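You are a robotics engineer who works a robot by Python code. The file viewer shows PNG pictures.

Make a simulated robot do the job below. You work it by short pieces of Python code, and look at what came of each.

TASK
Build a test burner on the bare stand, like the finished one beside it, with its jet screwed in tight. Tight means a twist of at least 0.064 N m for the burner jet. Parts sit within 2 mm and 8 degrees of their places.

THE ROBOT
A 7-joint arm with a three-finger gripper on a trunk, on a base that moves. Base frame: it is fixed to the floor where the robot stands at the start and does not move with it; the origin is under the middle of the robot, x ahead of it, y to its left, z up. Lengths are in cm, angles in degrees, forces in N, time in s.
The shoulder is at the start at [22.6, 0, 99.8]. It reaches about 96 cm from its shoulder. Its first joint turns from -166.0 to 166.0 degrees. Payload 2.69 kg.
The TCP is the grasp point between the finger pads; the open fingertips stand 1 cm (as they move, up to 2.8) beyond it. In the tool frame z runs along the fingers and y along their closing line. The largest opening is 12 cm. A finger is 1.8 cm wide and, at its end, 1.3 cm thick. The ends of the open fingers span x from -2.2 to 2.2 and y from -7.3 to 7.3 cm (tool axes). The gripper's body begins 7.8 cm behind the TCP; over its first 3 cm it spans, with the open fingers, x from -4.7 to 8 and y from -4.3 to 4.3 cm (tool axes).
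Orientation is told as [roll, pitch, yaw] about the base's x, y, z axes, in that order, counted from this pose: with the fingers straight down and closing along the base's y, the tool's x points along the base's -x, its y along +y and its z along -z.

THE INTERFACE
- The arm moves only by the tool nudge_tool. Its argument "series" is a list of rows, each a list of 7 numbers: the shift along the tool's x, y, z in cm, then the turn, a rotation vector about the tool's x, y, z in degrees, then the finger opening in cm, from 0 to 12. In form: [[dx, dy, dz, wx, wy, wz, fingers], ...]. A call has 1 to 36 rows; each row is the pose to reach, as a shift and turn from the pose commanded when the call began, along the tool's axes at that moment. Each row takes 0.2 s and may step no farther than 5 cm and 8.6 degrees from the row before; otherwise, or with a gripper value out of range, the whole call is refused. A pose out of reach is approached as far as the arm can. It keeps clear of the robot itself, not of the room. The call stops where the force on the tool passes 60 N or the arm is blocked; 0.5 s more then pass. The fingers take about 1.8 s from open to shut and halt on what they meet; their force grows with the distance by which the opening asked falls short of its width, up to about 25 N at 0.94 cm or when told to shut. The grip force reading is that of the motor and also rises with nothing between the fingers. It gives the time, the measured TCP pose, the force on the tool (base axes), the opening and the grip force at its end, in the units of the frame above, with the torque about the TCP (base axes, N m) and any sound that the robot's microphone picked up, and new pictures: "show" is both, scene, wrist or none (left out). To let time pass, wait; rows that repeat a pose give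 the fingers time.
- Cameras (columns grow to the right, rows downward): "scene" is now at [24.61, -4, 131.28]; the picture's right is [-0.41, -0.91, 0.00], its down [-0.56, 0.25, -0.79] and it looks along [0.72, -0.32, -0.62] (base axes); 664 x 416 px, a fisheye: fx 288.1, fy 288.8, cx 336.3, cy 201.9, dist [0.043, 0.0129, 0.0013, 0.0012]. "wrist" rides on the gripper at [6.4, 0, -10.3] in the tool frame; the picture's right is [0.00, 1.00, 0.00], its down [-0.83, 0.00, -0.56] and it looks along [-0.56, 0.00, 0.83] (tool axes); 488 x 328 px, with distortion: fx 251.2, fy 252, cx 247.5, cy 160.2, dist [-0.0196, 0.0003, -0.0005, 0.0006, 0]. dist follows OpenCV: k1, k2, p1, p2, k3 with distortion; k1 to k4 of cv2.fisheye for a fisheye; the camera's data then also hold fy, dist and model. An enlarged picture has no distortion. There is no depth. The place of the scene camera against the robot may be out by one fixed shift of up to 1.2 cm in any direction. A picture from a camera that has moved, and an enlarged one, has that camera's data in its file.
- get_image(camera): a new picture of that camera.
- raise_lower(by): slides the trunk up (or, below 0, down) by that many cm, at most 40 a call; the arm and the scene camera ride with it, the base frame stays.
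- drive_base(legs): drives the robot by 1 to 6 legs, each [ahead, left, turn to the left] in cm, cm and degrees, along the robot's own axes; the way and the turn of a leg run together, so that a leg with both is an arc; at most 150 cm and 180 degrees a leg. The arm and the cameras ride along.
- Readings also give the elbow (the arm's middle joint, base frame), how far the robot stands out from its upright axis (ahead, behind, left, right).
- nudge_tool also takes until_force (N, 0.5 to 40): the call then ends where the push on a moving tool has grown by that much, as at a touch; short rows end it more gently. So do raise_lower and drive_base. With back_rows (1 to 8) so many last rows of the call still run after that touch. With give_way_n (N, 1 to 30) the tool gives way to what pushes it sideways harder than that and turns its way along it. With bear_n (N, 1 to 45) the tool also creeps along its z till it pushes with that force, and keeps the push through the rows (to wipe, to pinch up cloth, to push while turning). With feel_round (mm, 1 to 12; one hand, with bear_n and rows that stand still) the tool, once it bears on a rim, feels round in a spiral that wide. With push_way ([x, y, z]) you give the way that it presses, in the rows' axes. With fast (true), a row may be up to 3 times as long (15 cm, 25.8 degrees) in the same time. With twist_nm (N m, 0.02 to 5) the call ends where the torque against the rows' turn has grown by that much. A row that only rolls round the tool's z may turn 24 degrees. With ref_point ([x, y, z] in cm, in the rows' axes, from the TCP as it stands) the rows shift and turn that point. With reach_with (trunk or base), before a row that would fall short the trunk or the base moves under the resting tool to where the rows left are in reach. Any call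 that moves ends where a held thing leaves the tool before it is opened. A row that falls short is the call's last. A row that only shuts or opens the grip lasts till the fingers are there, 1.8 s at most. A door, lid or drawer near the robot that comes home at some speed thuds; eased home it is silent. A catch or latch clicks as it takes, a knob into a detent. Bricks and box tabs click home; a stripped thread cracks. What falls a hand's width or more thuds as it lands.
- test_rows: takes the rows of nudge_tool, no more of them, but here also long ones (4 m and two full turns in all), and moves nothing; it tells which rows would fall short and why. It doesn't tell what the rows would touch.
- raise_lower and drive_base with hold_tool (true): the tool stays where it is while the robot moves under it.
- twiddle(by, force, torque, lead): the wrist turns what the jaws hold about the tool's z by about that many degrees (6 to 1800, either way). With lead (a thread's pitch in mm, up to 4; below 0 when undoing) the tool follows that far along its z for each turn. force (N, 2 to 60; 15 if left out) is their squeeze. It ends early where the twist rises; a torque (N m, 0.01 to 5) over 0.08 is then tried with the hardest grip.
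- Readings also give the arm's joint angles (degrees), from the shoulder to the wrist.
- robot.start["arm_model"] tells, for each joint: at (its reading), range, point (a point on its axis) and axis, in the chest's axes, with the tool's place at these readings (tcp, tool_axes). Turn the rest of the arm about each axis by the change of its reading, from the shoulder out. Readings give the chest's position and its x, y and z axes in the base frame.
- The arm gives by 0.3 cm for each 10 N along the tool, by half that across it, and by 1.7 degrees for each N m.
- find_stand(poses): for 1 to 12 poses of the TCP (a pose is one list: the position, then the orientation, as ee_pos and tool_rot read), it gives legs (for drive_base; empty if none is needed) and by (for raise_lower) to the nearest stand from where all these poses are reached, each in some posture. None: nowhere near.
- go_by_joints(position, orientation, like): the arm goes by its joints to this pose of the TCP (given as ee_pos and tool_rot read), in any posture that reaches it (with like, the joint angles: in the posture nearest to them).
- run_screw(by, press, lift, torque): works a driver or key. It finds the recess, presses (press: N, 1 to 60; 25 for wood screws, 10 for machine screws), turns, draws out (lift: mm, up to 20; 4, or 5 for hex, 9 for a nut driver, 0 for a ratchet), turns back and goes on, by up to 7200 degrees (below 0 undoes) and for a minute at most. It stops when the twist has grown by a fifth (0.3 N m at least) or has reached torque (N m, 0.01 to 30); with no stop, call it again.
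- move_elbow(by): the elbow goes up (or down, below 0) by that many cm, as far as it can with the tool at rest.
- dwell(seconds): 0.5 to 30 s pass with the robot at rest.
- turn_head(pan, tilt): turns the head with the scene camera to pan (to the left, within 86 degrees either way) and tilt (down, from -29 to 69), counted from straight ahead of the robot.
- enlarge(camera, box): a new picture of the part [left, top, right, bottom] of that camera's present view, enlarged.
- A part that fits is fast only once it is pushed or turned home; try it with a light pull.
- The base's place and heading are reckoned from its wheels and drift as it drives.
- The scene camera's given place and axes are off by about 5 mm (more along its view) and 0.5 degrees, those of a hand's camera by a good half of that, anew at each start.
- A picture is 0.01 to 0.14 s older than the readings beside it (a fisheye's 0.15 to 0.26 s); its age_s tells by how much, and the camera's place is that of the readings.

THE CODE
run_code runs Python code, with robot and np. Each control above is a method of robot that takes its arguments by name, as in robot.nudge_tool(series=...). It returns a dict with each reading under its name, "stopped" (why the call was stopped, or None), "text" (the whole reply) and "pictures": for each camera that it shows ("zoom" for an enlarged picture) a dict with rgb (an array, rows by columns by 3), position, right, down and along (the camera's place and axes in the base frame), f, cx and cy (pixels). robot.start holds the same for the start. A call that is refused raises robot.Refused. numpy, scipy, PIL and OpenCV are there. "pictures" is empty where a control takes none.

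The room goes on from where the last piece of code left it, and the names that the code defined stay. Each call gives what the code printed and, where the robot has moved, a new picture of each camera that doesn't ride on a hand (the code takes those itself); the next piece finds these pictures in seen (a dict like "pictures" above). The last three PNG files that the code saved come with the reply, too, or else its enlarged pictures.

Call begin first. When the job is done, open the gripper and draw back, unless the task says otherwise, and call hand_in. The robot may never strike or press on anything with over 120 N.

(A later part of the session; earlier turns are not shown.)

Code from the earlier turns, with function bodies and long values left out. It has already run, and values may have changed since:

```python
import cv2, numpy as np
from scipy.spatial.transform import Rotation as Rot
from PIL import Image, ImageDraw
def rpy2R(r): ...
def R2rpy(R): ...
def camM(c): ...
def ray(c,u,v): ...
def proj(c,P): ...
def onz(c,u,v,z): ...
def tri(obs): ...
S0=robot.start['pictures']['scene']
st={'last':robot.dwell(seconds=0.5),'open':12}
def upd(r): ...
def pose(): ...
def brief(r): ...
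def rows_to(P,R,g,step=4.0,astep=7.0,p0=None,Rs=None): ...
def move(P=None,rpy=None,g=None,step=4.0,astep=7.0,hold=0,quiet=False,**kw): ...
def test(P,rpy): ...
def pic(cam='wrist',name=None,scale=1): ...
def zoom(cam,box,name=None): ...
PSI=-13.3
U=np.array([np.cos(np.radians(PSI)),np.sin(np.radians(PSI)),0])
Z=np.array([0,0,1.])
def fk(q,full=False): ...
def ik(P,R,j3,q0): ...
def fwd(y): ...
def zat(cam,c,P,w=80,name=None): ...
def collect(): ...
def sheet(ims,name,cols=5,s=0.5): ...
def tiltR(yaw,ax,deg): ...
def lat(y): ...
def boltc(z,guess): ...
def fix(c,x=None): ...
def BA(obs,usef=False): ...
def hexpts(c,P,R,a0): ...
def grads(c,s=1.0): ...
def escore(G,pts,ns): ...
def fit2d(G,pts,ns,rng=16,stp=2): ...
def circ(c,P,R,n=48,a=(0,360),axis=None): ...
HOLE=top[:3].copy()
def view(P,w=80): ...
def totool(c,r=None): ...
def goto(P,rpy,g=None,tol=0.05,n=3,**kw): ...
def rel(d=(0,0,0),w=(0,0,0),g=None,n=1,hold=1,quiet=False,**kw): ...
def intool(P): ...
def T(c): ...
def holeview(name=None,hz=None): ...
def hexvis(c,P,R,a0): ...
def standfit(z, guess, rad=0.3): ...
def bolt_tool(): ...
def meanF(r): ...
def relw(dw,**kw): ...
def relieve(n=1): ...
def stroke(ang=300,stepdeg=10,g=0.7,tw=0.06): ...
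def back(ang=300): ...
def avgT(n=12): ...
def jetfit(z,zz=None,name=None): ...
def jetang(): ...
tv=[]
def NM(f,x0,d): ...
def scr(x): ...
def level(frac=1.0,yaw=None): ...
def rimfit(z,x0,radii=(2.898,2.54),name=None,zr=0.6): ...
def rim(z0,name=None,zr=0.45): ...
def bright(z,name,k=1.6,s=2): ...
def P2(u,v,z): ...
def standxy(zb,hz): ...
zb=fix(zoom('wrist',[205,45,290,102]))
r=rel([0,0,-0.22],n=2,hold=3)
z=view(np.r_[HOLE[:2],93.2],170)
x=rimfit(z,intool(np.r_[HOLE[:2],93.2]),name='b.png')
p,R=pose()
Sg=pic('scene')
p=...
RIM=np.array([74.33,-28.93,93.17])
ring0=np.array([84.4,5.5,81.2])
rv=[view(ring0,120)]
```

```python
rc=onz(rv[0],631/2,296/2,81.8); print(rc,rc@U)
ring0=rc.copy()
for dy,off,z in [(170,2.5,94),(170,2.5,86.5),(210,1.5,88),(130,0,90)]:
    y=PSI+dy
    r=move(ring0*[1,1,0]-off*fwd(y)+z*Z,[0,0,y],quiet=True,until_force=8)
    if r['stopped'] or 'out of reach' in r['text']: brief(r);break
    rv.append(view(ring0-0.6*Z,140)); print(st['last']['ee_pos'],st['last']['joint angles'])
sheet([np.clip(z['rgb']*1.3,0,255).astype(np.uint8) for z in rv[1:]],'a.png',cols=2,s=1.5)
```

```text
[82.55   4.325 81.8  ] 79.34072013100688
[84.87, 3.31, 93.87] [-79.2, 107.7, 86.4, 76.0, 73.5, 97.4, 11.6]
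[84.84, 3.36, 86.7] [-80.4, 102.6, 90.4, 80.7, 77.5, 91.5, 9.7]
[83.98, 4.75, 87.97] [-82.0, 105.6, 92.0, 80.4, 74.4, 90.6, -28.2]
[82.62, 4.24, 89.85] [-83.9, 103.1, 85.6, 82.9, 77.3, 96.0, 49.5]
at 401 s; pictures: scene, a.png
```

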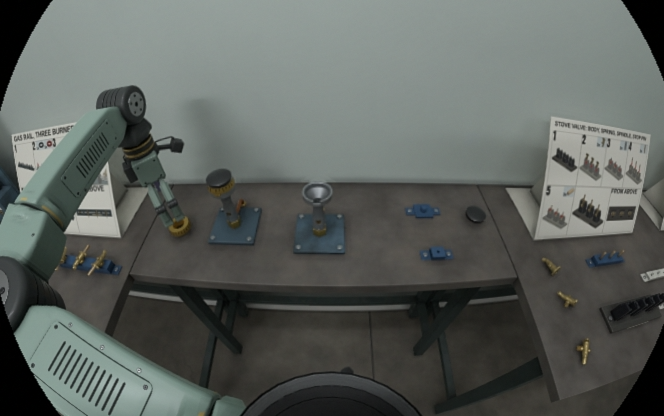

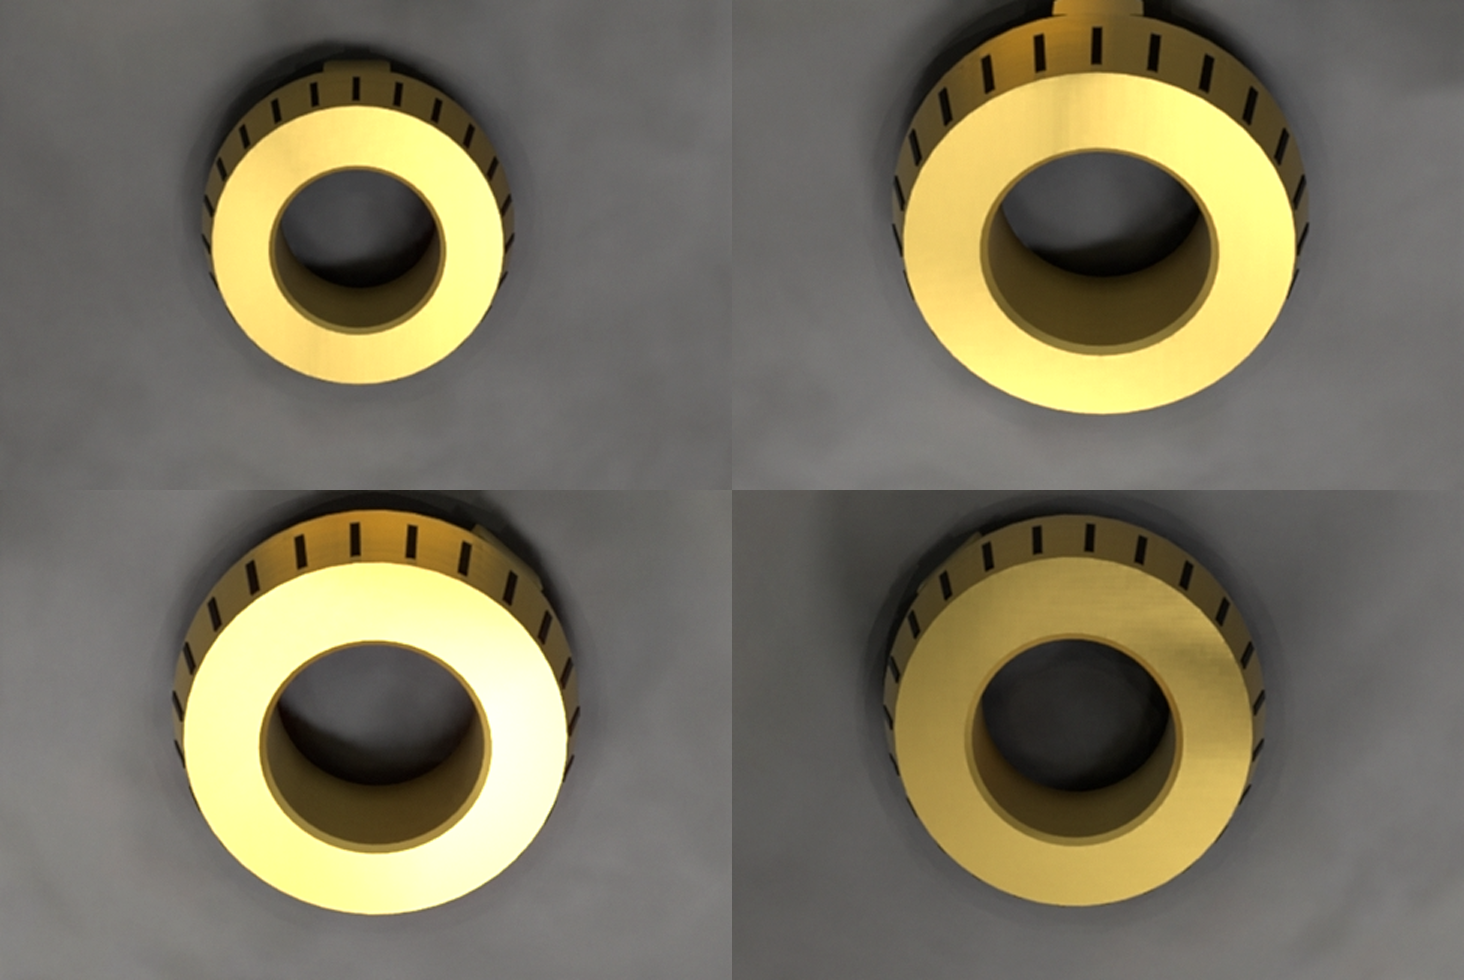

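```python
rvG=[(z,grads(z)) for z in rv]
def scr(x): return np.mean([escore(G,*circ(z,x[:3],x[3]))+escore(G,*circ(z,x[:3],x[4])) for z,G in rvG])
best=max((scr(np.r_[ring0[0]+a,ring0[1]+b,zz,R,R*.605]),a,b,zz,R) for a in(-.1,0,.1) for b in(-.1,0,.1) for zz in np.arange(81.4,82.5,.1) for R in (2.45,2.5,2.55,2.6,2.65));print(best)
rg=NM(lambda x:-scr(x),np.r_[ring0[0]+best[1],ring0[1]+best[2],best[3],best[4],best[4]*.605],[.05]*5);print(rg)
ims=[]
for z,G in rvG:
    x=NM(lambda x:-(escore(G,*circ(z,x,rg[3]))+escore(G,*circ(z,x,rg[4]))),rg[:3],[.05,.05,.05]); z['ctr']=x
    cd=np.degrees(np.arctan2(*(z['position']-x)[1::-1]))
    b=max((escore(G,*circ(z,x-h*Z,R,48,a=(cd-100,cd+100))),round(h,2),round(R,2)) for h in np.arange(.6,1.5,.04) for R in np.arange(2.7,3.05,.02)); print(x,b)
    im=z['rgb'].copy()
    for P,R in [(x,rg[3]),(x,rg[4]),(x-b[1]*Z,b[2])]:
        for p in circ(z,P,R)[0]: cv2.circle(im,tuple(np.round(p).astype(int)),1,(255,0,0),-1)
    ims.append(im)
sheet(ims,'a.png',cols=3,s=1)
Sg=pic('scene'); Zg=zat('scene',Sg,np.r_[81,-9.1,92],45,'c.png')
```

```text
(np.float64(0.6422791899171612), 0, 0.1, np.float64(81.5), 2.65)
[82.468  4.529 81.189  2.698  1.633]
[82.471  4.507 81.227] (np.float64(0.4701325209114267), np.float64(0.6), np.float64(2.7))
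[82.518  4.56  81.283] (np.float64(0.45026054540802535), np.float64(1.44), np.float64(2.98))
[82.517  4.358 81.451] (np.float64(0.49131927737973563), np.float64(1.44), np.float64(2.98))
[82.49   4.208 81.573] (np.float64(0.521453824105843), np.float64(1.4), np.float64(3.0))
[82.857  4.561 81.356] (np.float64(0.43066633590344433), np.float64(1.2), np.float64(3.02))
at 401 s; pictures: a.png, c.png
```

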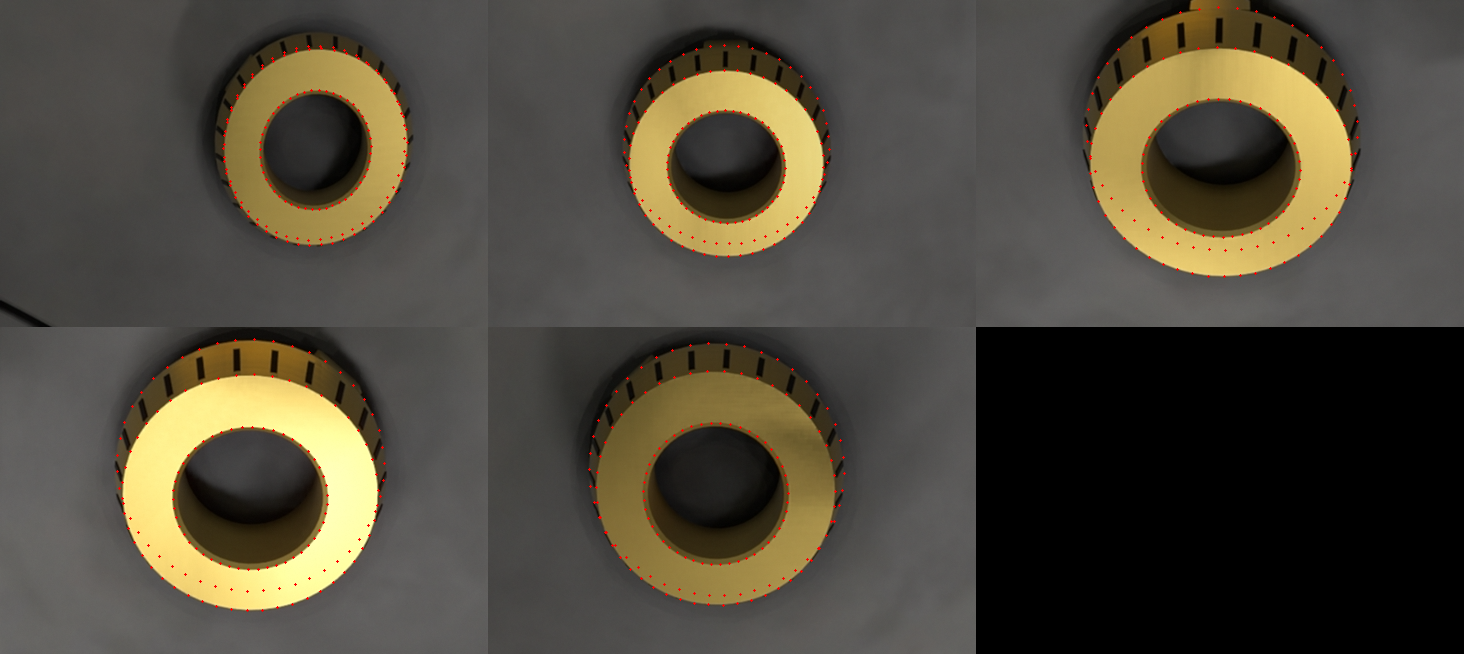

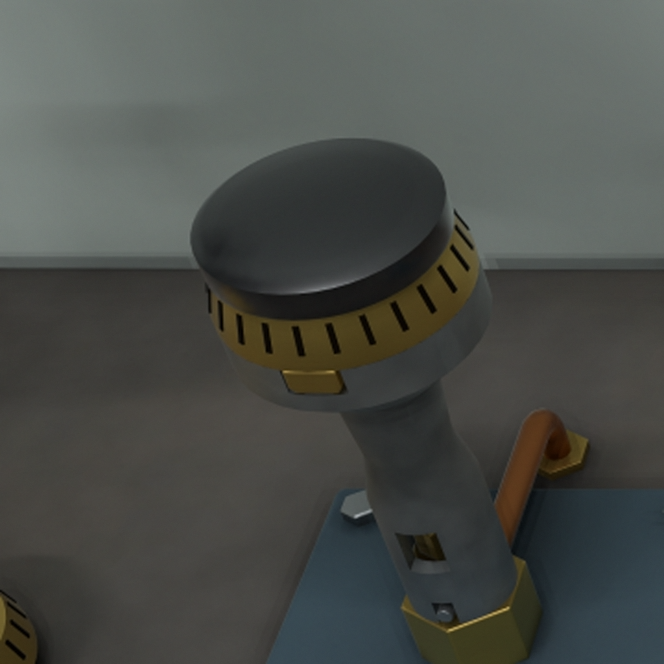

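```python
obs_=[(z,*proj(z,z['ctr'])[0]) for z in rv]
c,e=tri(obs_);print(c,e)
for z in rv: print(2.698*np.linalg.norm(c-z['position'])/np.linalg.norm(z['ctr']-z['position']))
y=PSI+170
move(np.r_[c[:2],90],[0,0,PSI+170],quiet=True)
test(np.r_[c[:2],87]-0*fwd(y),[0,0,PSI+260])
y=PSI+260
move(np.r_[c[:2],90],[0,0,y],quiet=True)
r=move(np.r_[c[:2],84.5]-6*fwd(y),[0,0,y],step=1,until_force=5)
zo=view(np.r_[c[:2],81],130); bright(zo,'a.png',1.2)
```

```text
[82.764  4.326 82.062] [0.207, 0.105, 0.122, 0.081, 0.186]
2.624499834912203
2.6063624087753707
2.6015287360937167
2.616190270162454
2.6009552685853587
every row is in reach
t 409.4 pos [85.2, 9.72, 84.42] rot [0.0, -0.2, -113.3] F [-0.1, 0.4, -0.2] T [-0.03, 0.0, -0.03] open 11.95 gf 0.1 stop None J [-80.1, 104.6, 98.9, 71.3, 73.2, 86.5, -69.7]
   > joints allow a turn about the tool's z of: [240.0, -100.0]
at 410 s; pictures: scene, a.png
```

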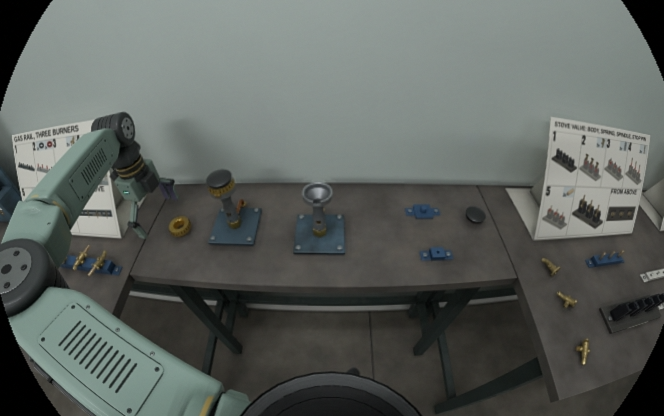

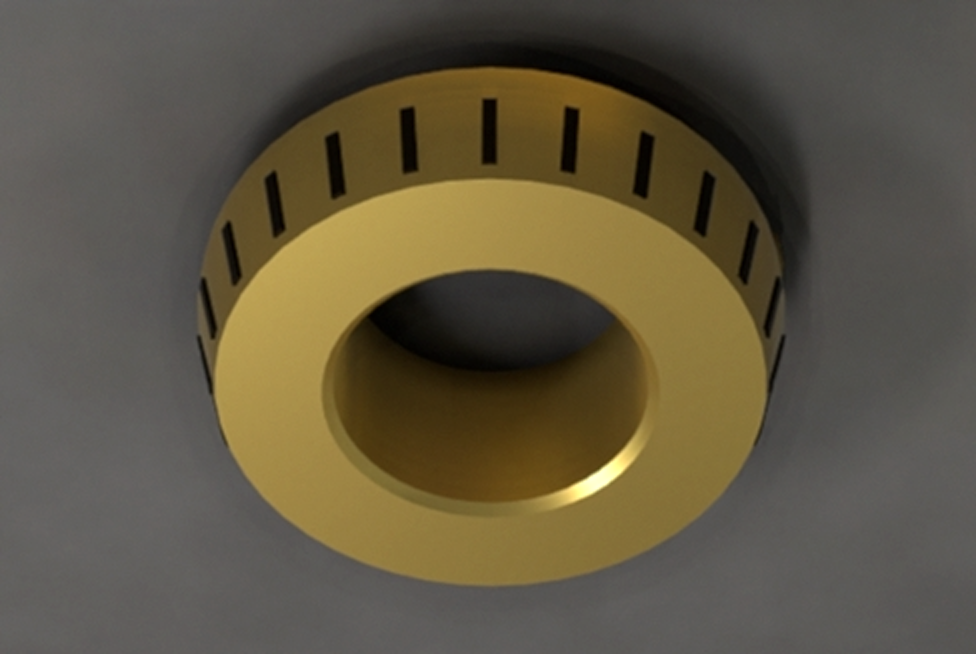

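```python
G=grads(zo)
f=lambda x:-(escore(G,*circ(zo,x,2.6))+escore(G,*circ(zo,x,1.574)))
c1=onz(zo,490/2,385/2,82.0)
b=min((f(c1+[a,b,d]),a,b,d) for a in np.arange(-.4,.41,.1) for b in np.arange(-.4,.41,.1) for d in(-.2,0,.2))
x=NM(f,c1+b[1:],[.05]*3);print(x)
cd=np.degrees(np.arctan2(*(zo['position']-x)[1::-1]))
L=sorted((escore(G,*circ(zo,x-h*Z,R,48,a=(cd-100,cd+100))),round(h,2),round(R,2)) for h in np.arange(.8,1.6,.02) for R in np.arange(2.7,3.05,.01))[-3:];print(L)
L2=sorted((escore(G,*circ(zo,x-h*Z,1.48,48,a=(cd+130,cd+230))),round(h,2)) for h in np.arange(1.4,2.6,.02))[-3:];print(L2)
RING=np.r_[c[:2],82.0]
move(np.r_[RING[:2],90],[0,0,PSI+260],quiet=True)
ry=PSI+170
move(np.r_[RING[:2],87],[0,0,ry],g=7.5,hold=3)
def ringfit(z0,name=None,zr=0.45,box=[140,30,350,200]):
    z=fix(zoom('wrist',box)); return rimfit(z,[0,0,z0],radii=(2.6,1.574),name=name,zr=zr),z
x,z=ringfit(5,'a.png');print(x)
```

```text
[82.803  4.402 82.125]
[(np.float64(0.5758015434326513), np.float64(1.32), np.float64(2.89)), (np.float64(0.5770314370742549), np.float64(1.34), np.float64(2.88)), (np.float64(0.5794674739385766), np.float64(1.34), np.float64(2.89))]
[(np.float64(0.4088861103183728), np.float64(1.98)), (np.float64(0.41754519399276413), np.float64(2.02)), (np.float64(0.42669878417304896), np.float64(2.0))]
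t 414.4 pos [82.77, 4.33, 87.12] rot [-0.2, 0.2, 156.3] F [-0.3, -0.5, 0.9] T [0.01, 0.04, -0.01] open 7.53 gf 0.1 stop None J [-84.4, 103.2, 89.7, 84.7, 77.2, 91.3, 9.8]
   > mean force: [-0.03, 0.56, -0.07]
   > joints allow a turn about the tool's z of: [160.0, -170.0]
[ 0.266 -0.106  5.03 ]
at 414 s; pictures: scene, a.png
```

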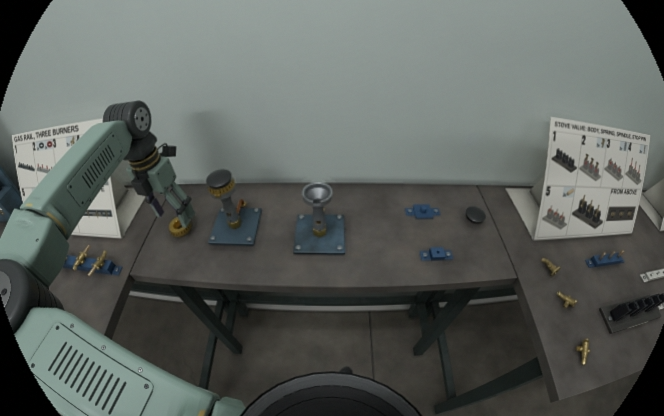

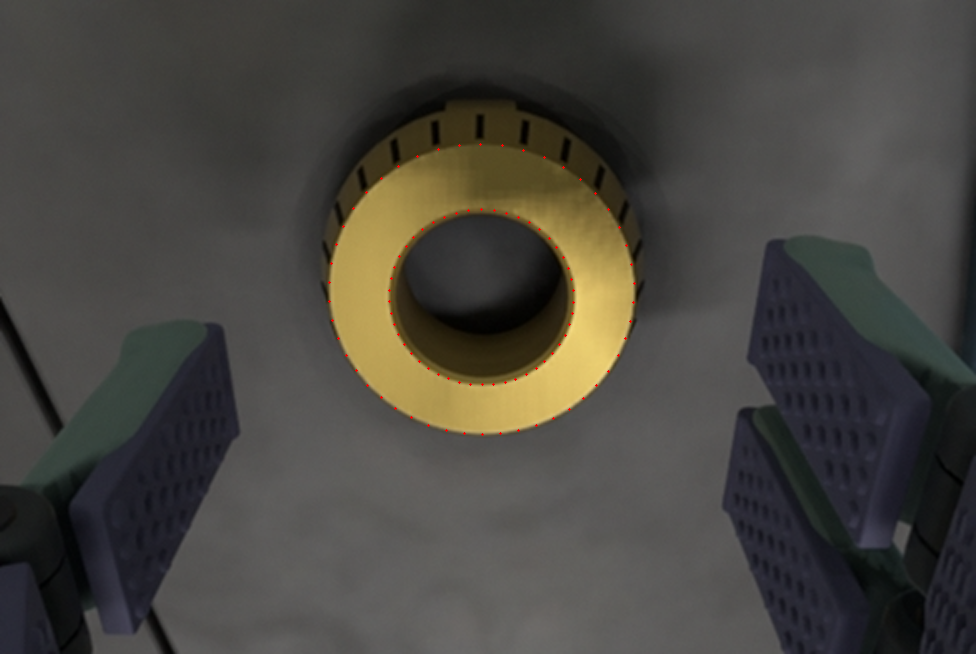

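```python
zz=T(fix(zoom('wrist',[140,50,350,240])))
def onx(c,u,v,x):
    o,d=ray(c,u,v); return o+d*(x-o[0])/d[0]
print('tips at 5.7',onx(zz,311/2,215/2,0.9),onx(zz,672/2,140/2,2.2))
zt=T(z); print('tips at 7.5',onx(zt,219/2,324/2,0.9),onx(zt,769/2,241/2,2.2))
a,b=onz(zt,446/2,101/2,x[2]+1.95),onz(zt,516/2,101/2,x[2]+1.95); m=(a+b)/2; print(a,b,np.degrees(np.arctan2(m[1]-x[1],m[0]-x[0])))
s=onz(zt,480/2,127/2,x[2]+.6); lugang=np.degrees(np.arctan2(s[1]-x[1],s[0]-x[0]));print(lugang)
rel([x[0],x[1],x[2]-2.0],w=level(0.6),n=6,hold=3,until_force=4)
x,z=ringfit(2,'a.png',box=[140,50,350,240]);print(x)
```

```text
tips at 5.7 [ 0.9   -2.889  2.773] [2.2   2.907 2.694]
tips at 7.5 [ 0.9   -3.883  2.527] [2.2   3.895 2.397]
[ 3.105 -0.715  6.98 ] [3.109 0.486 6.98 ] -0.15802649612207476
-0.1470737597562712
t 416.4 pos [82.84, 4.24, 84.09] rot [-0.2, 0.2, 156.4] F [0.3, -0.7, 0.1] T [-0.02, -0.01, 0.01] open 7.53 gf 0.0 stop None J [-84.1, 101.1, 91.7, 85.3, 79.1, 89.0, 9.3]
   > mean force: [0.06, 0.16, -0.04]
   > joints allow a turn about the tool's z of: [160.0, -180.0]
[-0.021 -0.056  2.119]
at 416 s; pictures: scene, a.png
```

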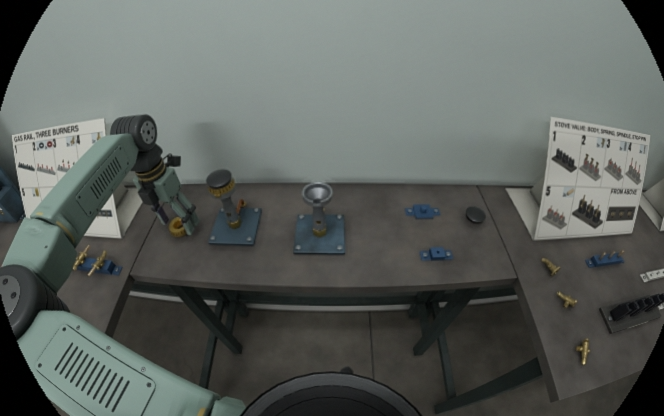

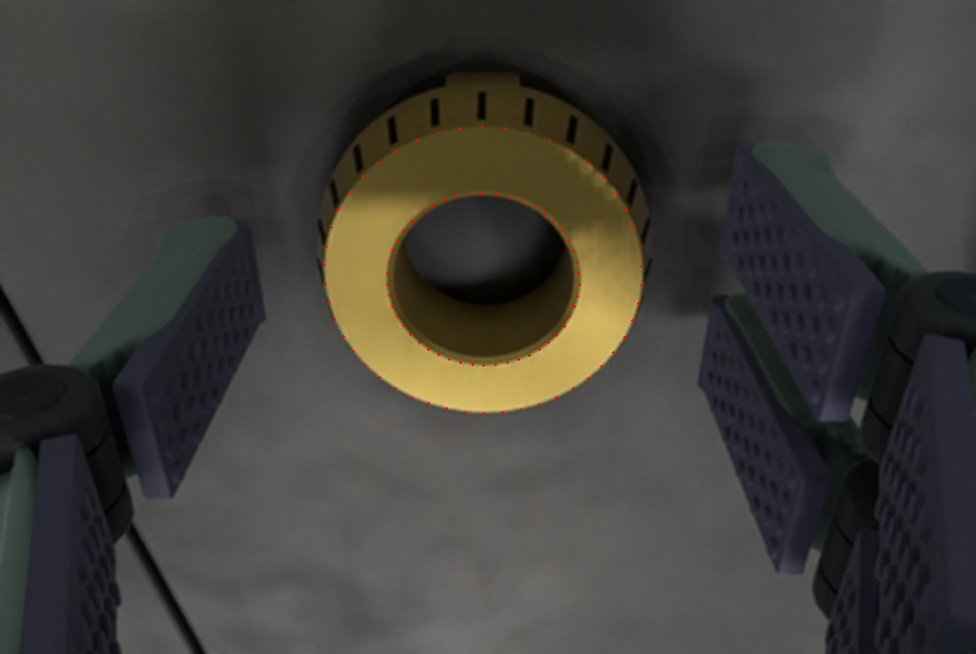

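```python
rel([0,-0.05,0],g=6.4,hold=2,quiet=True)
r=rel([0,0,1.9],n=16,hold=1,until_force=2)
x,z=ringfit(0.7,box=[140,50,350,240]);print(x)
rel([x[0]*.7,x[1]*.7,-0.33],hold=3)
x,z=ringfit(1.0,box=[140,50,350,240]);print(x)
rel(g=4.4,hold=6)
x,z=ringfit(1.0,'a.png',box=[140,50,350,240]);print(x)
rel([0,0,-0.6],n=4,hold=4)
x,z=ringfit(1.0,'b.png',box=[140,50,350,240]);print(x)
```

```text
t 420.8 pos [83.0, 4.42, 82.69] rot [-0.2, 0.0, 156.4] F [0.2, 0.4, -0.4] T [0.0, 0.01, 0.0] open 6.44 gf 0.0 stop stopped in row 14: the force on the tool changed by as much as was asked; the commanded pose now lies on the row's line, as far along as the tool got J [-83.8, 100.0, 92.8, 85.1, 80.0, 88.1, 9.4]
   > joints allow a turn about the tool's z of: [160.0, -180.0]
   > stopped in row 14: the force on the tool changed by as much as was asked; the commanded pose now lies on the row's line, as far along as the tool got
[-0.06   0.078  0.638]
t 421.6 pos [83.06, 4.32, 83.05] rot [-0.2, 0.0, 156.4] F [-0.2, -1.4, 0.5] T [-0.01, 0.03, 0.02] open 6.44 gf 0.1 stop None J [-83.9, 100.3, 92.5, 85.2, 79.7, 88.4, 9.3]
   > mean force: [-0.1, 0.15, 0.17]
   > joints allow a turn about the tool's z of: [160.0, -180.0]
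[-0.054 -0.001  1.056]
t 423.6 pos [83.06, 4.32, 83.04] rot [-0.3, 0.0, 156.4] F [-0.5, -0.1, -0.9] T [0.07, 0.0, 0.01] open 5.61 gf 24.5 stop None J [-83.9, 100.3, 92.5, 85.2, 79.7, 88.3, 9.3]
   > mean force: [0.1, 0.12, 0.17]
   > joints allow a turn about the tool's z of: [160.0, -180.0]
[-0.06 -0.    1.06]
t 425.3 pos [83.06, 4.33, 83.42] rot [-0.2, 0.0, 156.4] F [-0.4, -0.4, -2.5] T [-0.01, 0.0, 0.01] open 5.61 gf 25.5 stop None J [-83.9, 100.7, 92.2, 85.1, 79.4, 88.7, 9.4]
   > mean force: [-0.15, -0.11, -2.46]
   > joints allow a turn about the tool's z of: [160.0, -180.0]
[-0.025  0.006  1.019]
at 425 s; pictures: scene, a.png, b.png
```

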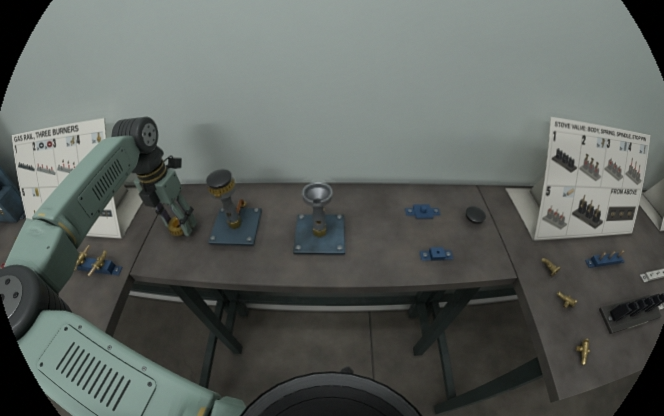

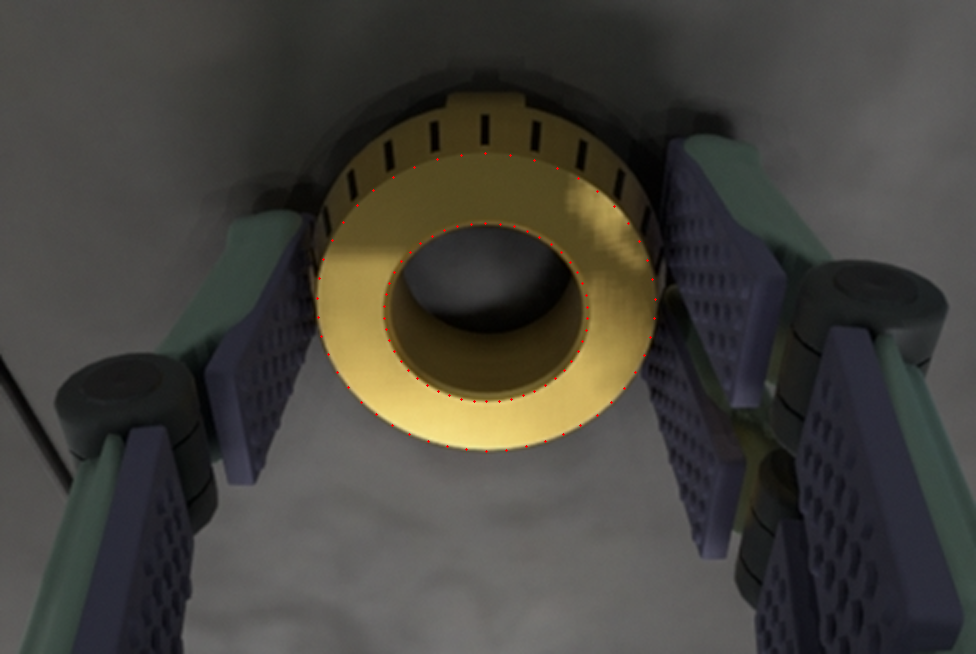

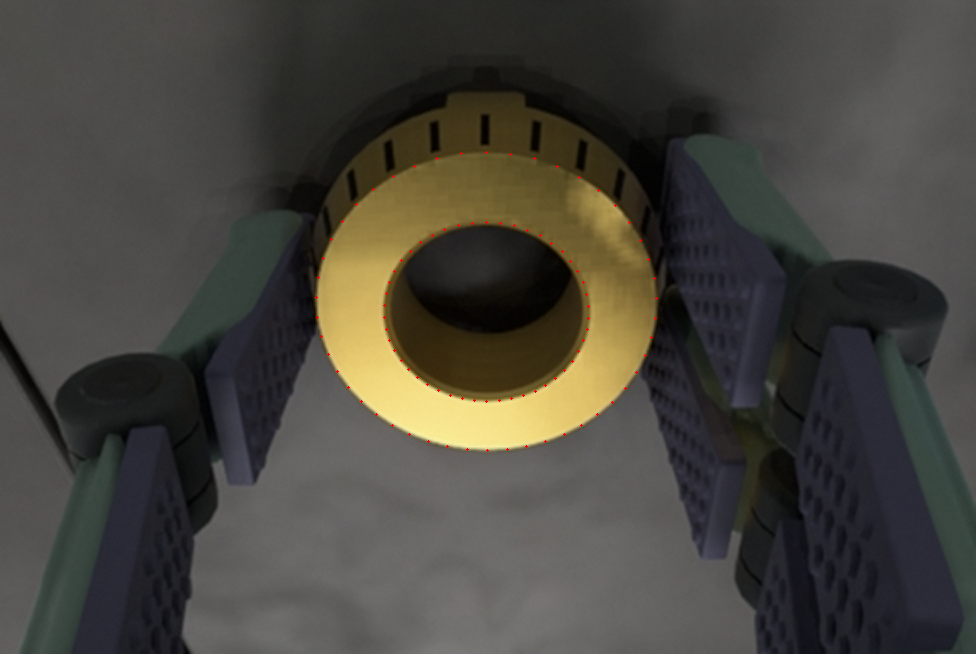

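```python
rel([0,0,-3],n=5,hold=1,quiet=True); print(ringfit(1.04,box=[140,50,350,240])[0])
p=pose()[0]
move(np.r_[p[:2],92]-6*U,[0,0,ry],step=1.5,quiet=True)
move(np.r_[p[:2],100.5]-10*U,[0,0,PSI+120],step=1.5,astep=5,quiet=True); print(ringfit(1.04,box=[140,50,350,240])[0])
move(np.r_[RIM[:2],100.5]-8*U,[0,0,PSI+30],step=1.5,astep=5,quiet=True)
move(np.r_[RIM[:2],100],[0,0,PSI],step=1.2,astep=5,hold=3)
x,z=ringfit(1.04,'a.png',box=[140,20,350,240]);print(x)
Sg=pic('scene'); Zg=zat('scene',Sg,np.r_[RIM[:2],95],70,'c.png')
```

```text
[0.021 0.008 0.975]
[-0.002  0.003  0.988]
t 438.1 pos [74.46, -28.97, 100.04] rot [0.0, -0.1, -13.4] F [1.1, 0.4, -2.4] T [-0.03, 0.01, 0.02] open 5.61 gf 25.3 stop None J [-62.4, 108.7, 68.1, 106.8, 65.1, 104.2, 129.0]
   > mean force: [0.5, -0.04, -2.7]
   > joints allow a turn about the tool's z of: [40.0, -310.0]
[-0.021  0.01   0.998]
at 438 s; pictures: scene, a.png, c.png
```

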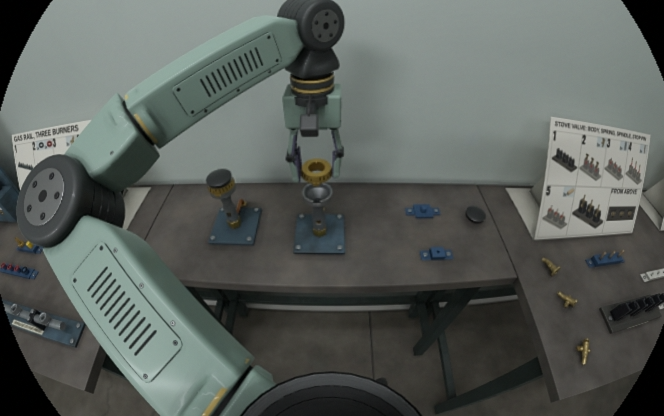

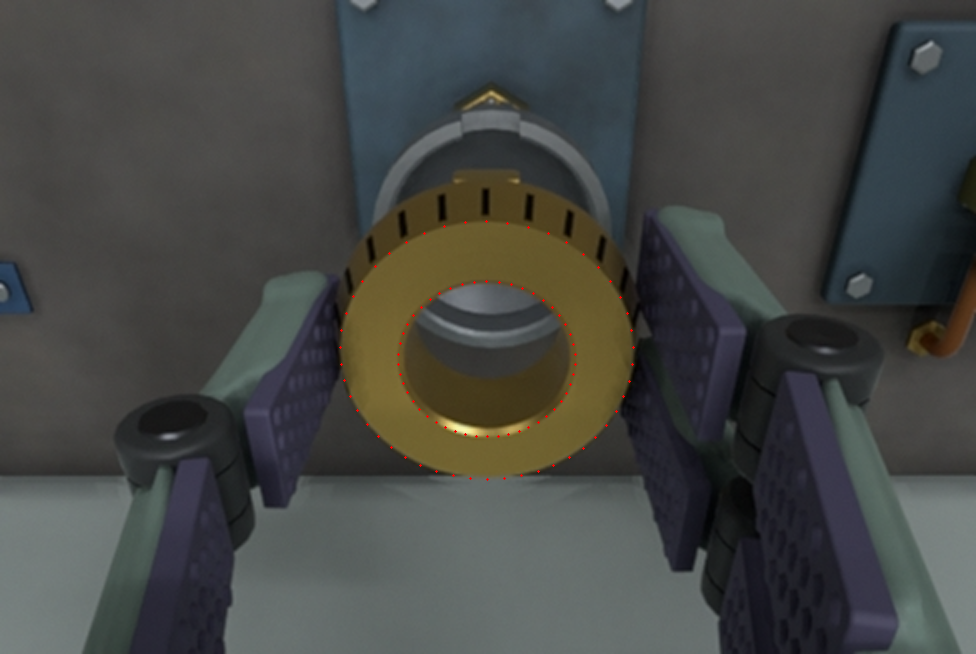

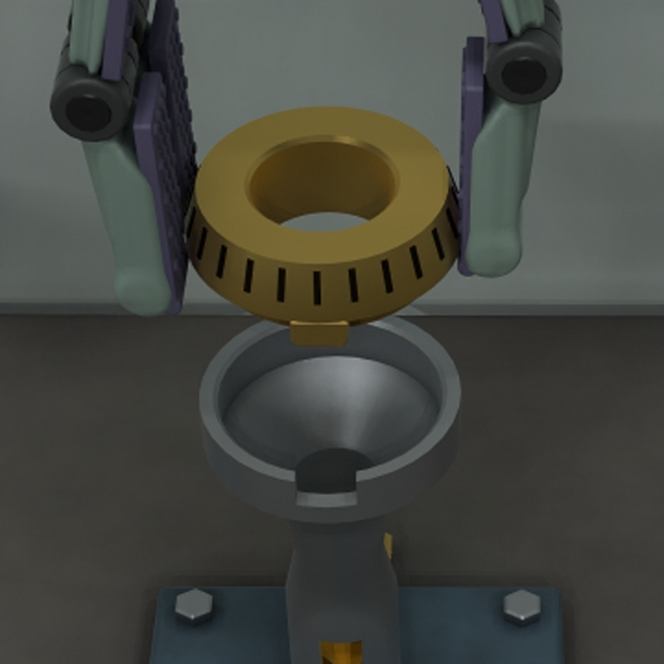

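```python
def tuberim(z,z0,name=None,free=False,arc=(-70,70)):
    zt=T(z);G=grads(z)
    def P(x):
        out=[circ(zt,x,R,30,a=a) for R in(2.898,2.54) for a in((arc[0],-15),(15,arc[1]))]
        return np.concatenate([o[0] for o in out]),np.concatenate([o[1] for o in out])
    f=lambda x:-escore(G,*P(np.r_[x,z0]))
    b=min((f([a,b]),a,b) for a in np.arange(-.4,.41,.04) for b in np.arange(-.4,.41,.04))
    x=NM(f,b[1:],[.02,.02])
    if name:
        im=cv2.resize(z['rgb'],None,fx=2,fy=2,interpolation=cv2.INTER_CUBIC)
        for p in P(np.r_[x,z0])[0][::2]: cv2.circle(im,tuple(np.round(p*2+.5).astype(int)),1,(255,0,0),-1)
        Image.fromarray(im).save(name)
    return x
z=fix(zoom('wrist',[180,50,310,137]))
hz=pose()[0][2]-RIM[2]
print(hz,tuberim(z,hz,'a.png'))
z2=fix(zoom('wrist',[140,70,350,240]));zt=T(z2);G=grads(z2)
def f(x):
    Rm=Rot.from_rotvec(np.radians([x[3],x[4],0])).as_matrix();ax=(Rm[:,0],Rm[:,1])
    return -(escore(G,*circ(zt,x[:3],2.6,72,axis=ax))+escore(G,*circ(zt,x[:3],1.574,72,axis=ax))+0.6*escore(G,*circ(zt,x[:3]+1.33*Rm[:,2],2.89,40,a=(-70,70),axis=ax)))
print(NM(f,np.r_[x,0,0],[.03,.03,.05,1,1]))
```

```text
6.8700000000000045 [0.038 0.09 ]
[-0.03   0.012  0.989  0.026  0.457]
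at 438 s; pictures: a.png
```

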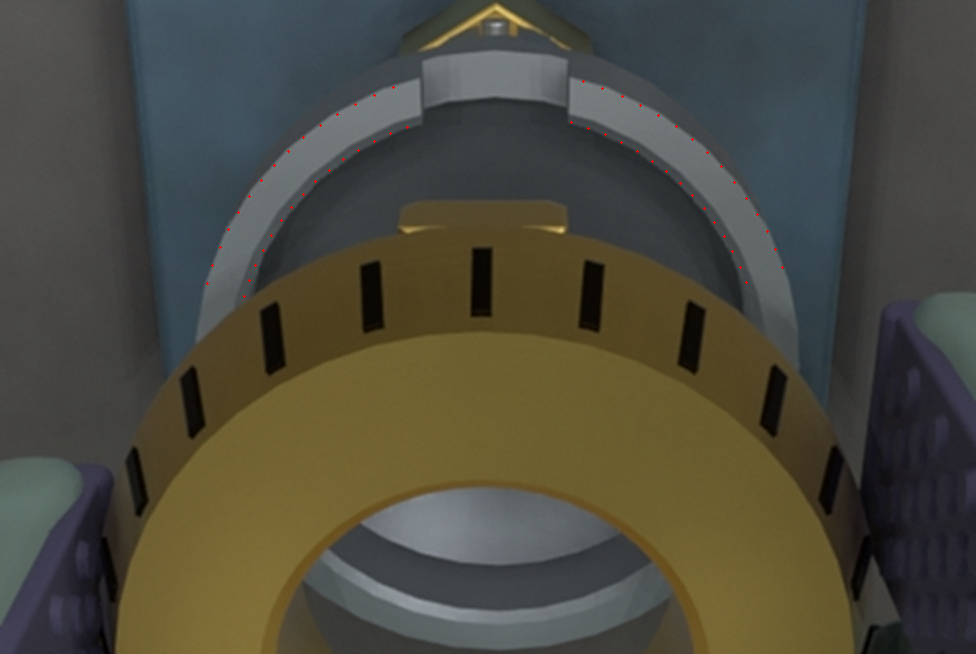

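```python
zt=T(z)
def P2(u,v,zz): return onz(zt,(u-.5)/2,(v-.5)/2,zz)
n=(P2(421,78,hz)+P2(569,77,hz))/2; l=(P2(400,210,2.95)+P2(568,210,2.95))/2
an=np.degrees(np.arctan2(n[1]-0.09,n[0]-0.038)); al=np.degrees(np.arctan2(l[1]-0.01,l[0]+0.02)); print(n,l,an,al)
rel([0.06,0.08,3.3],w=[0,0,an-al],n=10,hold=3,until_force=2.5)
z=fix(zoom('wrist',[180,60,310,147]))
hz=pose()[0][2]-RIM[2]
print(hz,tuberim(z,hz,'a.png',arc=(-45,45)))
Sg=pic('scene'); Zg=zat('scene',Sg,np.r_[RIM[:2],94],55,'c.png')
```

```text
[2.867 0.066 6.87 ] [2.789 0.004 2.95 ] -0.4835107026126739 -0.12337507753306542
t 440.9 pos [74.37, -28.85, 96.87] rot [0.0, 0.0, -13.0] F [0.3, -0.2, -2.8] T [0.01, 0.01, 0.0] open 5.61 gf 24.6 stop None J [-63.4, 106.7, 71.1, 110.1, 67.5, 101.1, 127.9]
   > mean force: [-0.03, -0.15, -2.31]
   > joints allow a turn about the tool's z of: [40.0, -100.0]
3.700000000000003 [-0.068  0.001]
at 441 s; pictures: scene, a.png, c.png
```

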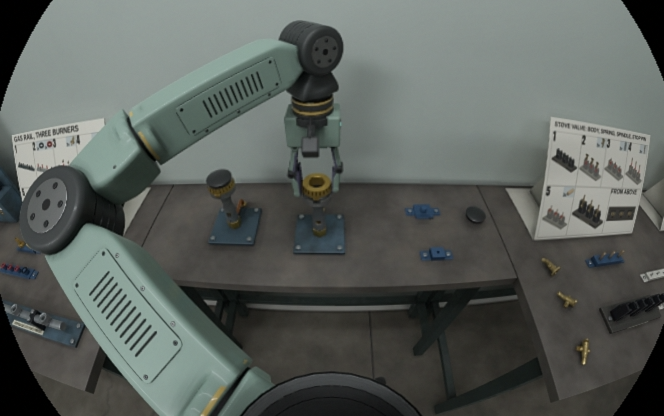

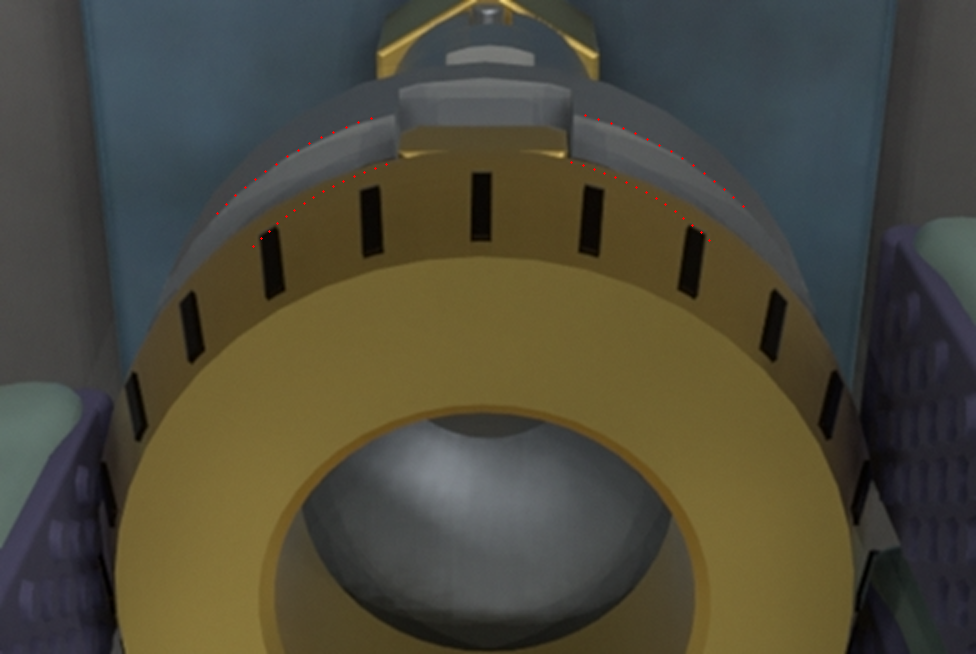

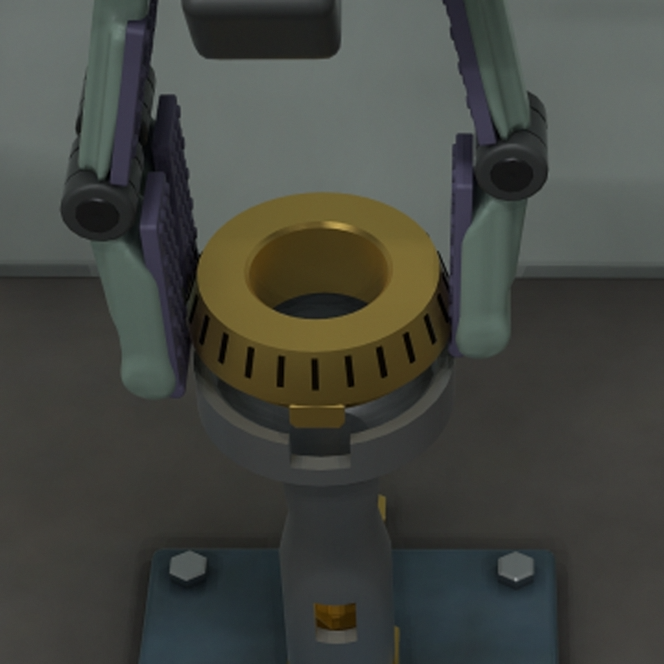

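```python
r=rel([-0.01,0,1.6],n=18,hold=2,until_force=3.5)
r=upd(robot.dwell(seconds=0.8));brief(r)
x,z=ringfit(1.0,'a.png',box=[140,50,350,240]);print(x,pose()[0][2]-x[2])
Sg=pic('scene'); Zg=zat('scene',Sg,np.r_[RIM[:2],94],55,'c.png')
```

```text
t 444.0 pos [74.38, -28.85, 95.84] rot [-0.1, 0.0, -13.0] F [0.5, 0.7, -1.8] T [-0.06, 0.0, 0.01] open 5.61 gf 24.7 stop stopped in row 13: the force on the tool changed by as much as was asked; the commanded pose now lies on the row's line, as far along as the tool got J [-63.4, 105.9, 71.9, 110.8, 68.3, 100.4, 127.7]
   > joints allow a turn about the tool's z of: [40.0, -110.0]
   > stopped in row 13: the force on the tool changed by as much as was asked; the commanded pose now lies on the row's line, as far along as the tool got
t 444.8 pos [74.38, -28.85, 95.83] rot [0.0, 0.0, -13.0] F [-0.1, 0.0, -1.9] T [-0.02, 0.0, 0.0] open 5.61 gf 25.1 stop None J [-63.4, 106.0, 71.9, 110.9, 68.3, 100.4, 127.7]
   > mean force: [0.09, -0.1, -2.47]
[-0.023  0.013  1.007] 94.82330268411292
at 445 s; pictures: scene, a.png, c.png
```

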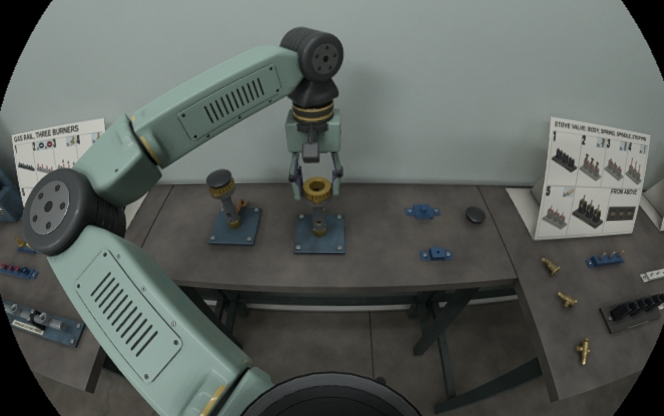

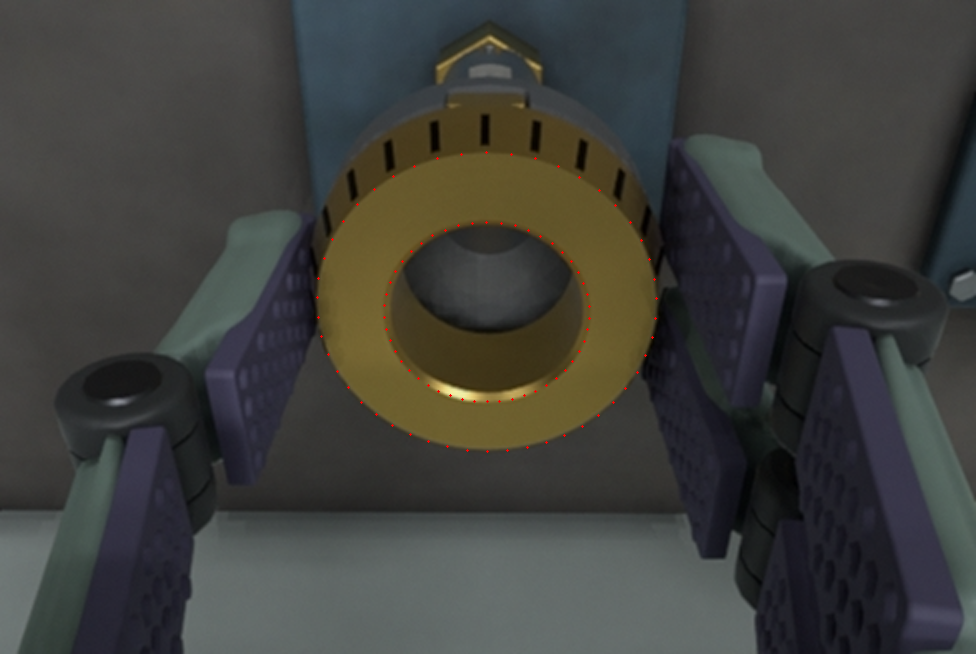

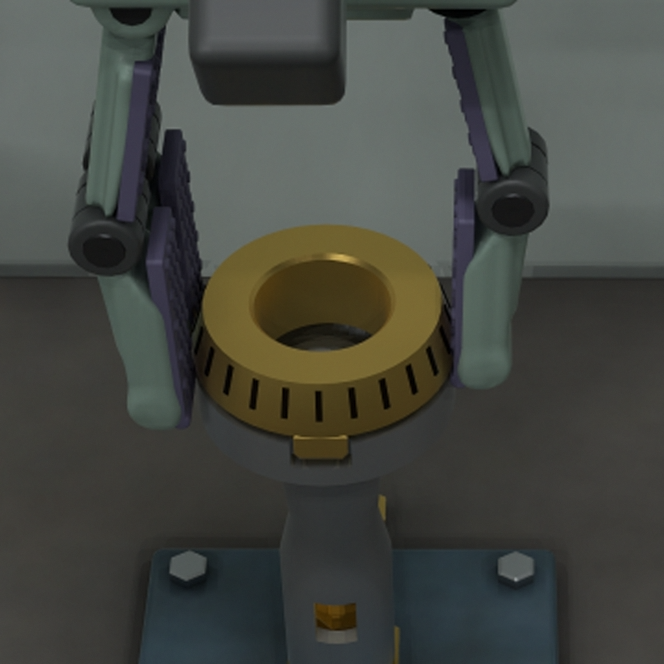

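```python
rel(g=6.2,hold=3)
rel(g=8,hold=2,quiet=True)
x,z=ringfit(1.3,'a.png',box=[140,50,350,240]);print(x,pose()[0][2]-x[2])
rel([0,0,-6],n=5,hold=2)
Sg=pic('scene'); Zg=zat('scene',Sg,np.r_[RIM[:2],92],55,'c.png')
```

```text
t 446.0 pos [74.38, -28.85, 95.83] rot [0.0, 0.0, -13.0] F [0.2, -0.4, -0.4] T [-0.01, 0.02, -0.01] open 6.2 gf 0.0 stop None J [-63.4, 105.9, 72.0, 110.8, 68.4, 100.4, 127.7]
   > mean force: [0.16, 0.39, -0.55]
   > joints allow a turn about the tool's z of: [40.0, -110.0]
[-0.013  0.028  1.278] 94.55171721376134
t 448.8 pos [74.38, -28.9, 101.7] rot [0.0, 0.0, -13.0] F [0.4, -0.4, 0.0] T [-0.01, 0.0, 0.03] open 7.93 gf 0.1 stop None J [-62.3, 110.1, 66.9, 105.2, 63.7, 105.4, 129.0]
   > mean force: [-0.01, 0.32, -0.08]
   > joints allow a turn about the tool's z of: [40.0, -300.0]
at 449 s; pictures: scene, a.png, c.png
```

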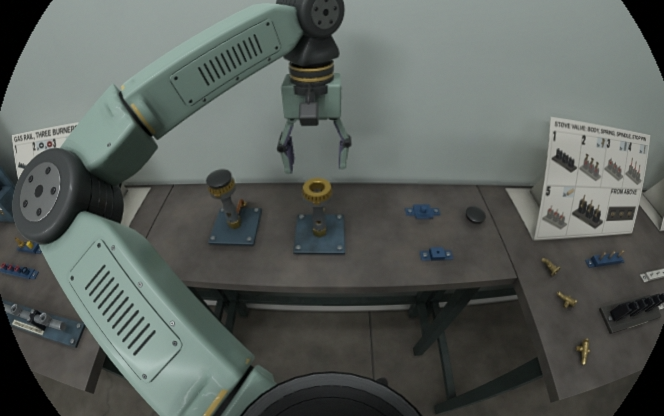

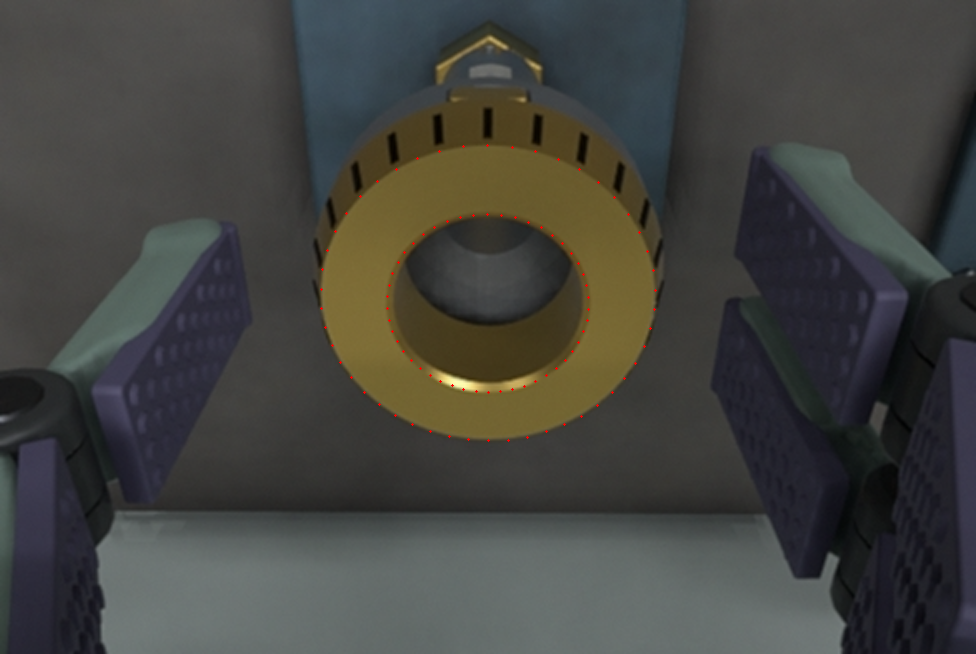

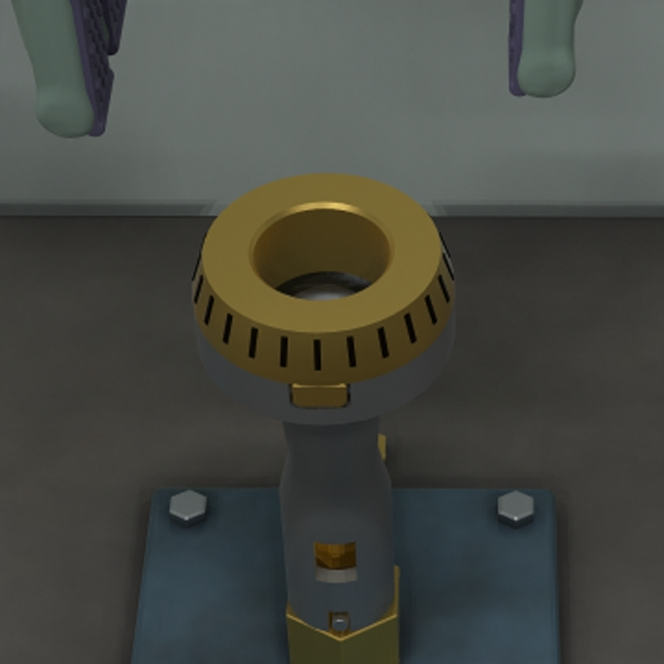

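```python
cap0=np.array([71.5,-67.6,81.0])
print(onz(S0,514,207,80),onz(S0,481,174,80),onz(seen['scene'],475,213,81))
move(np.r_[cap0[:2],101]-3*U,[0,0,PSI],step=3,quiet=True)
cv_=[]
for dy,off,z in [(0,1,95),(0,1,87),(0,6,85.5),(-60,2,88),(45,0,88)]:
    y=PSI+dy
    r=move(cap0*[1,1,0]-off*fwd(y)+z*Z,[0,0,y],quiet=True,until_force=8)
    if r['stopped'] or 'out of reach' in r['text']: brief(r);break
    cv_.append(view(cap0-0.3*Z,160)); print(st['last']['ee_pos'],st['last']['joint angles'])
sheet([np.clip(z['rgb']*1.5,0,255).astype(np.uint8) for z in cv_],'a.png',cols=3,s=1)
```

```text
[ 59.417 -81.083  80.   ] [ 78.398 -85.079  80.   ] [ 71.046 -67.653  81.   ]
[70.55, -67.4, 95.05] [-3.2, 109.4, 87.3, 74.3, 71.7, 97.1, 107.2]
[70.56, -67.33, 87.0] [-4.3, 103.8, 91.5, 79.4, 76.2, 91.0, 105.0]
[65.67, -66.22, 85.47] [-6.4, 103.8, 91.4, 90.3, 76.3, 89.0, 96.5]
[70.8, -65.68, 88.0] [-7.0, 101.6, 87.0, 81.7, 78.8, 94.5, 164.0]
[71.57, -67.64, 88.02] [-3.3, 106.5, 94.5, 76.2, 72.8, 89.8, 62.9]
at 470 s; pictures: scene, a.png
```

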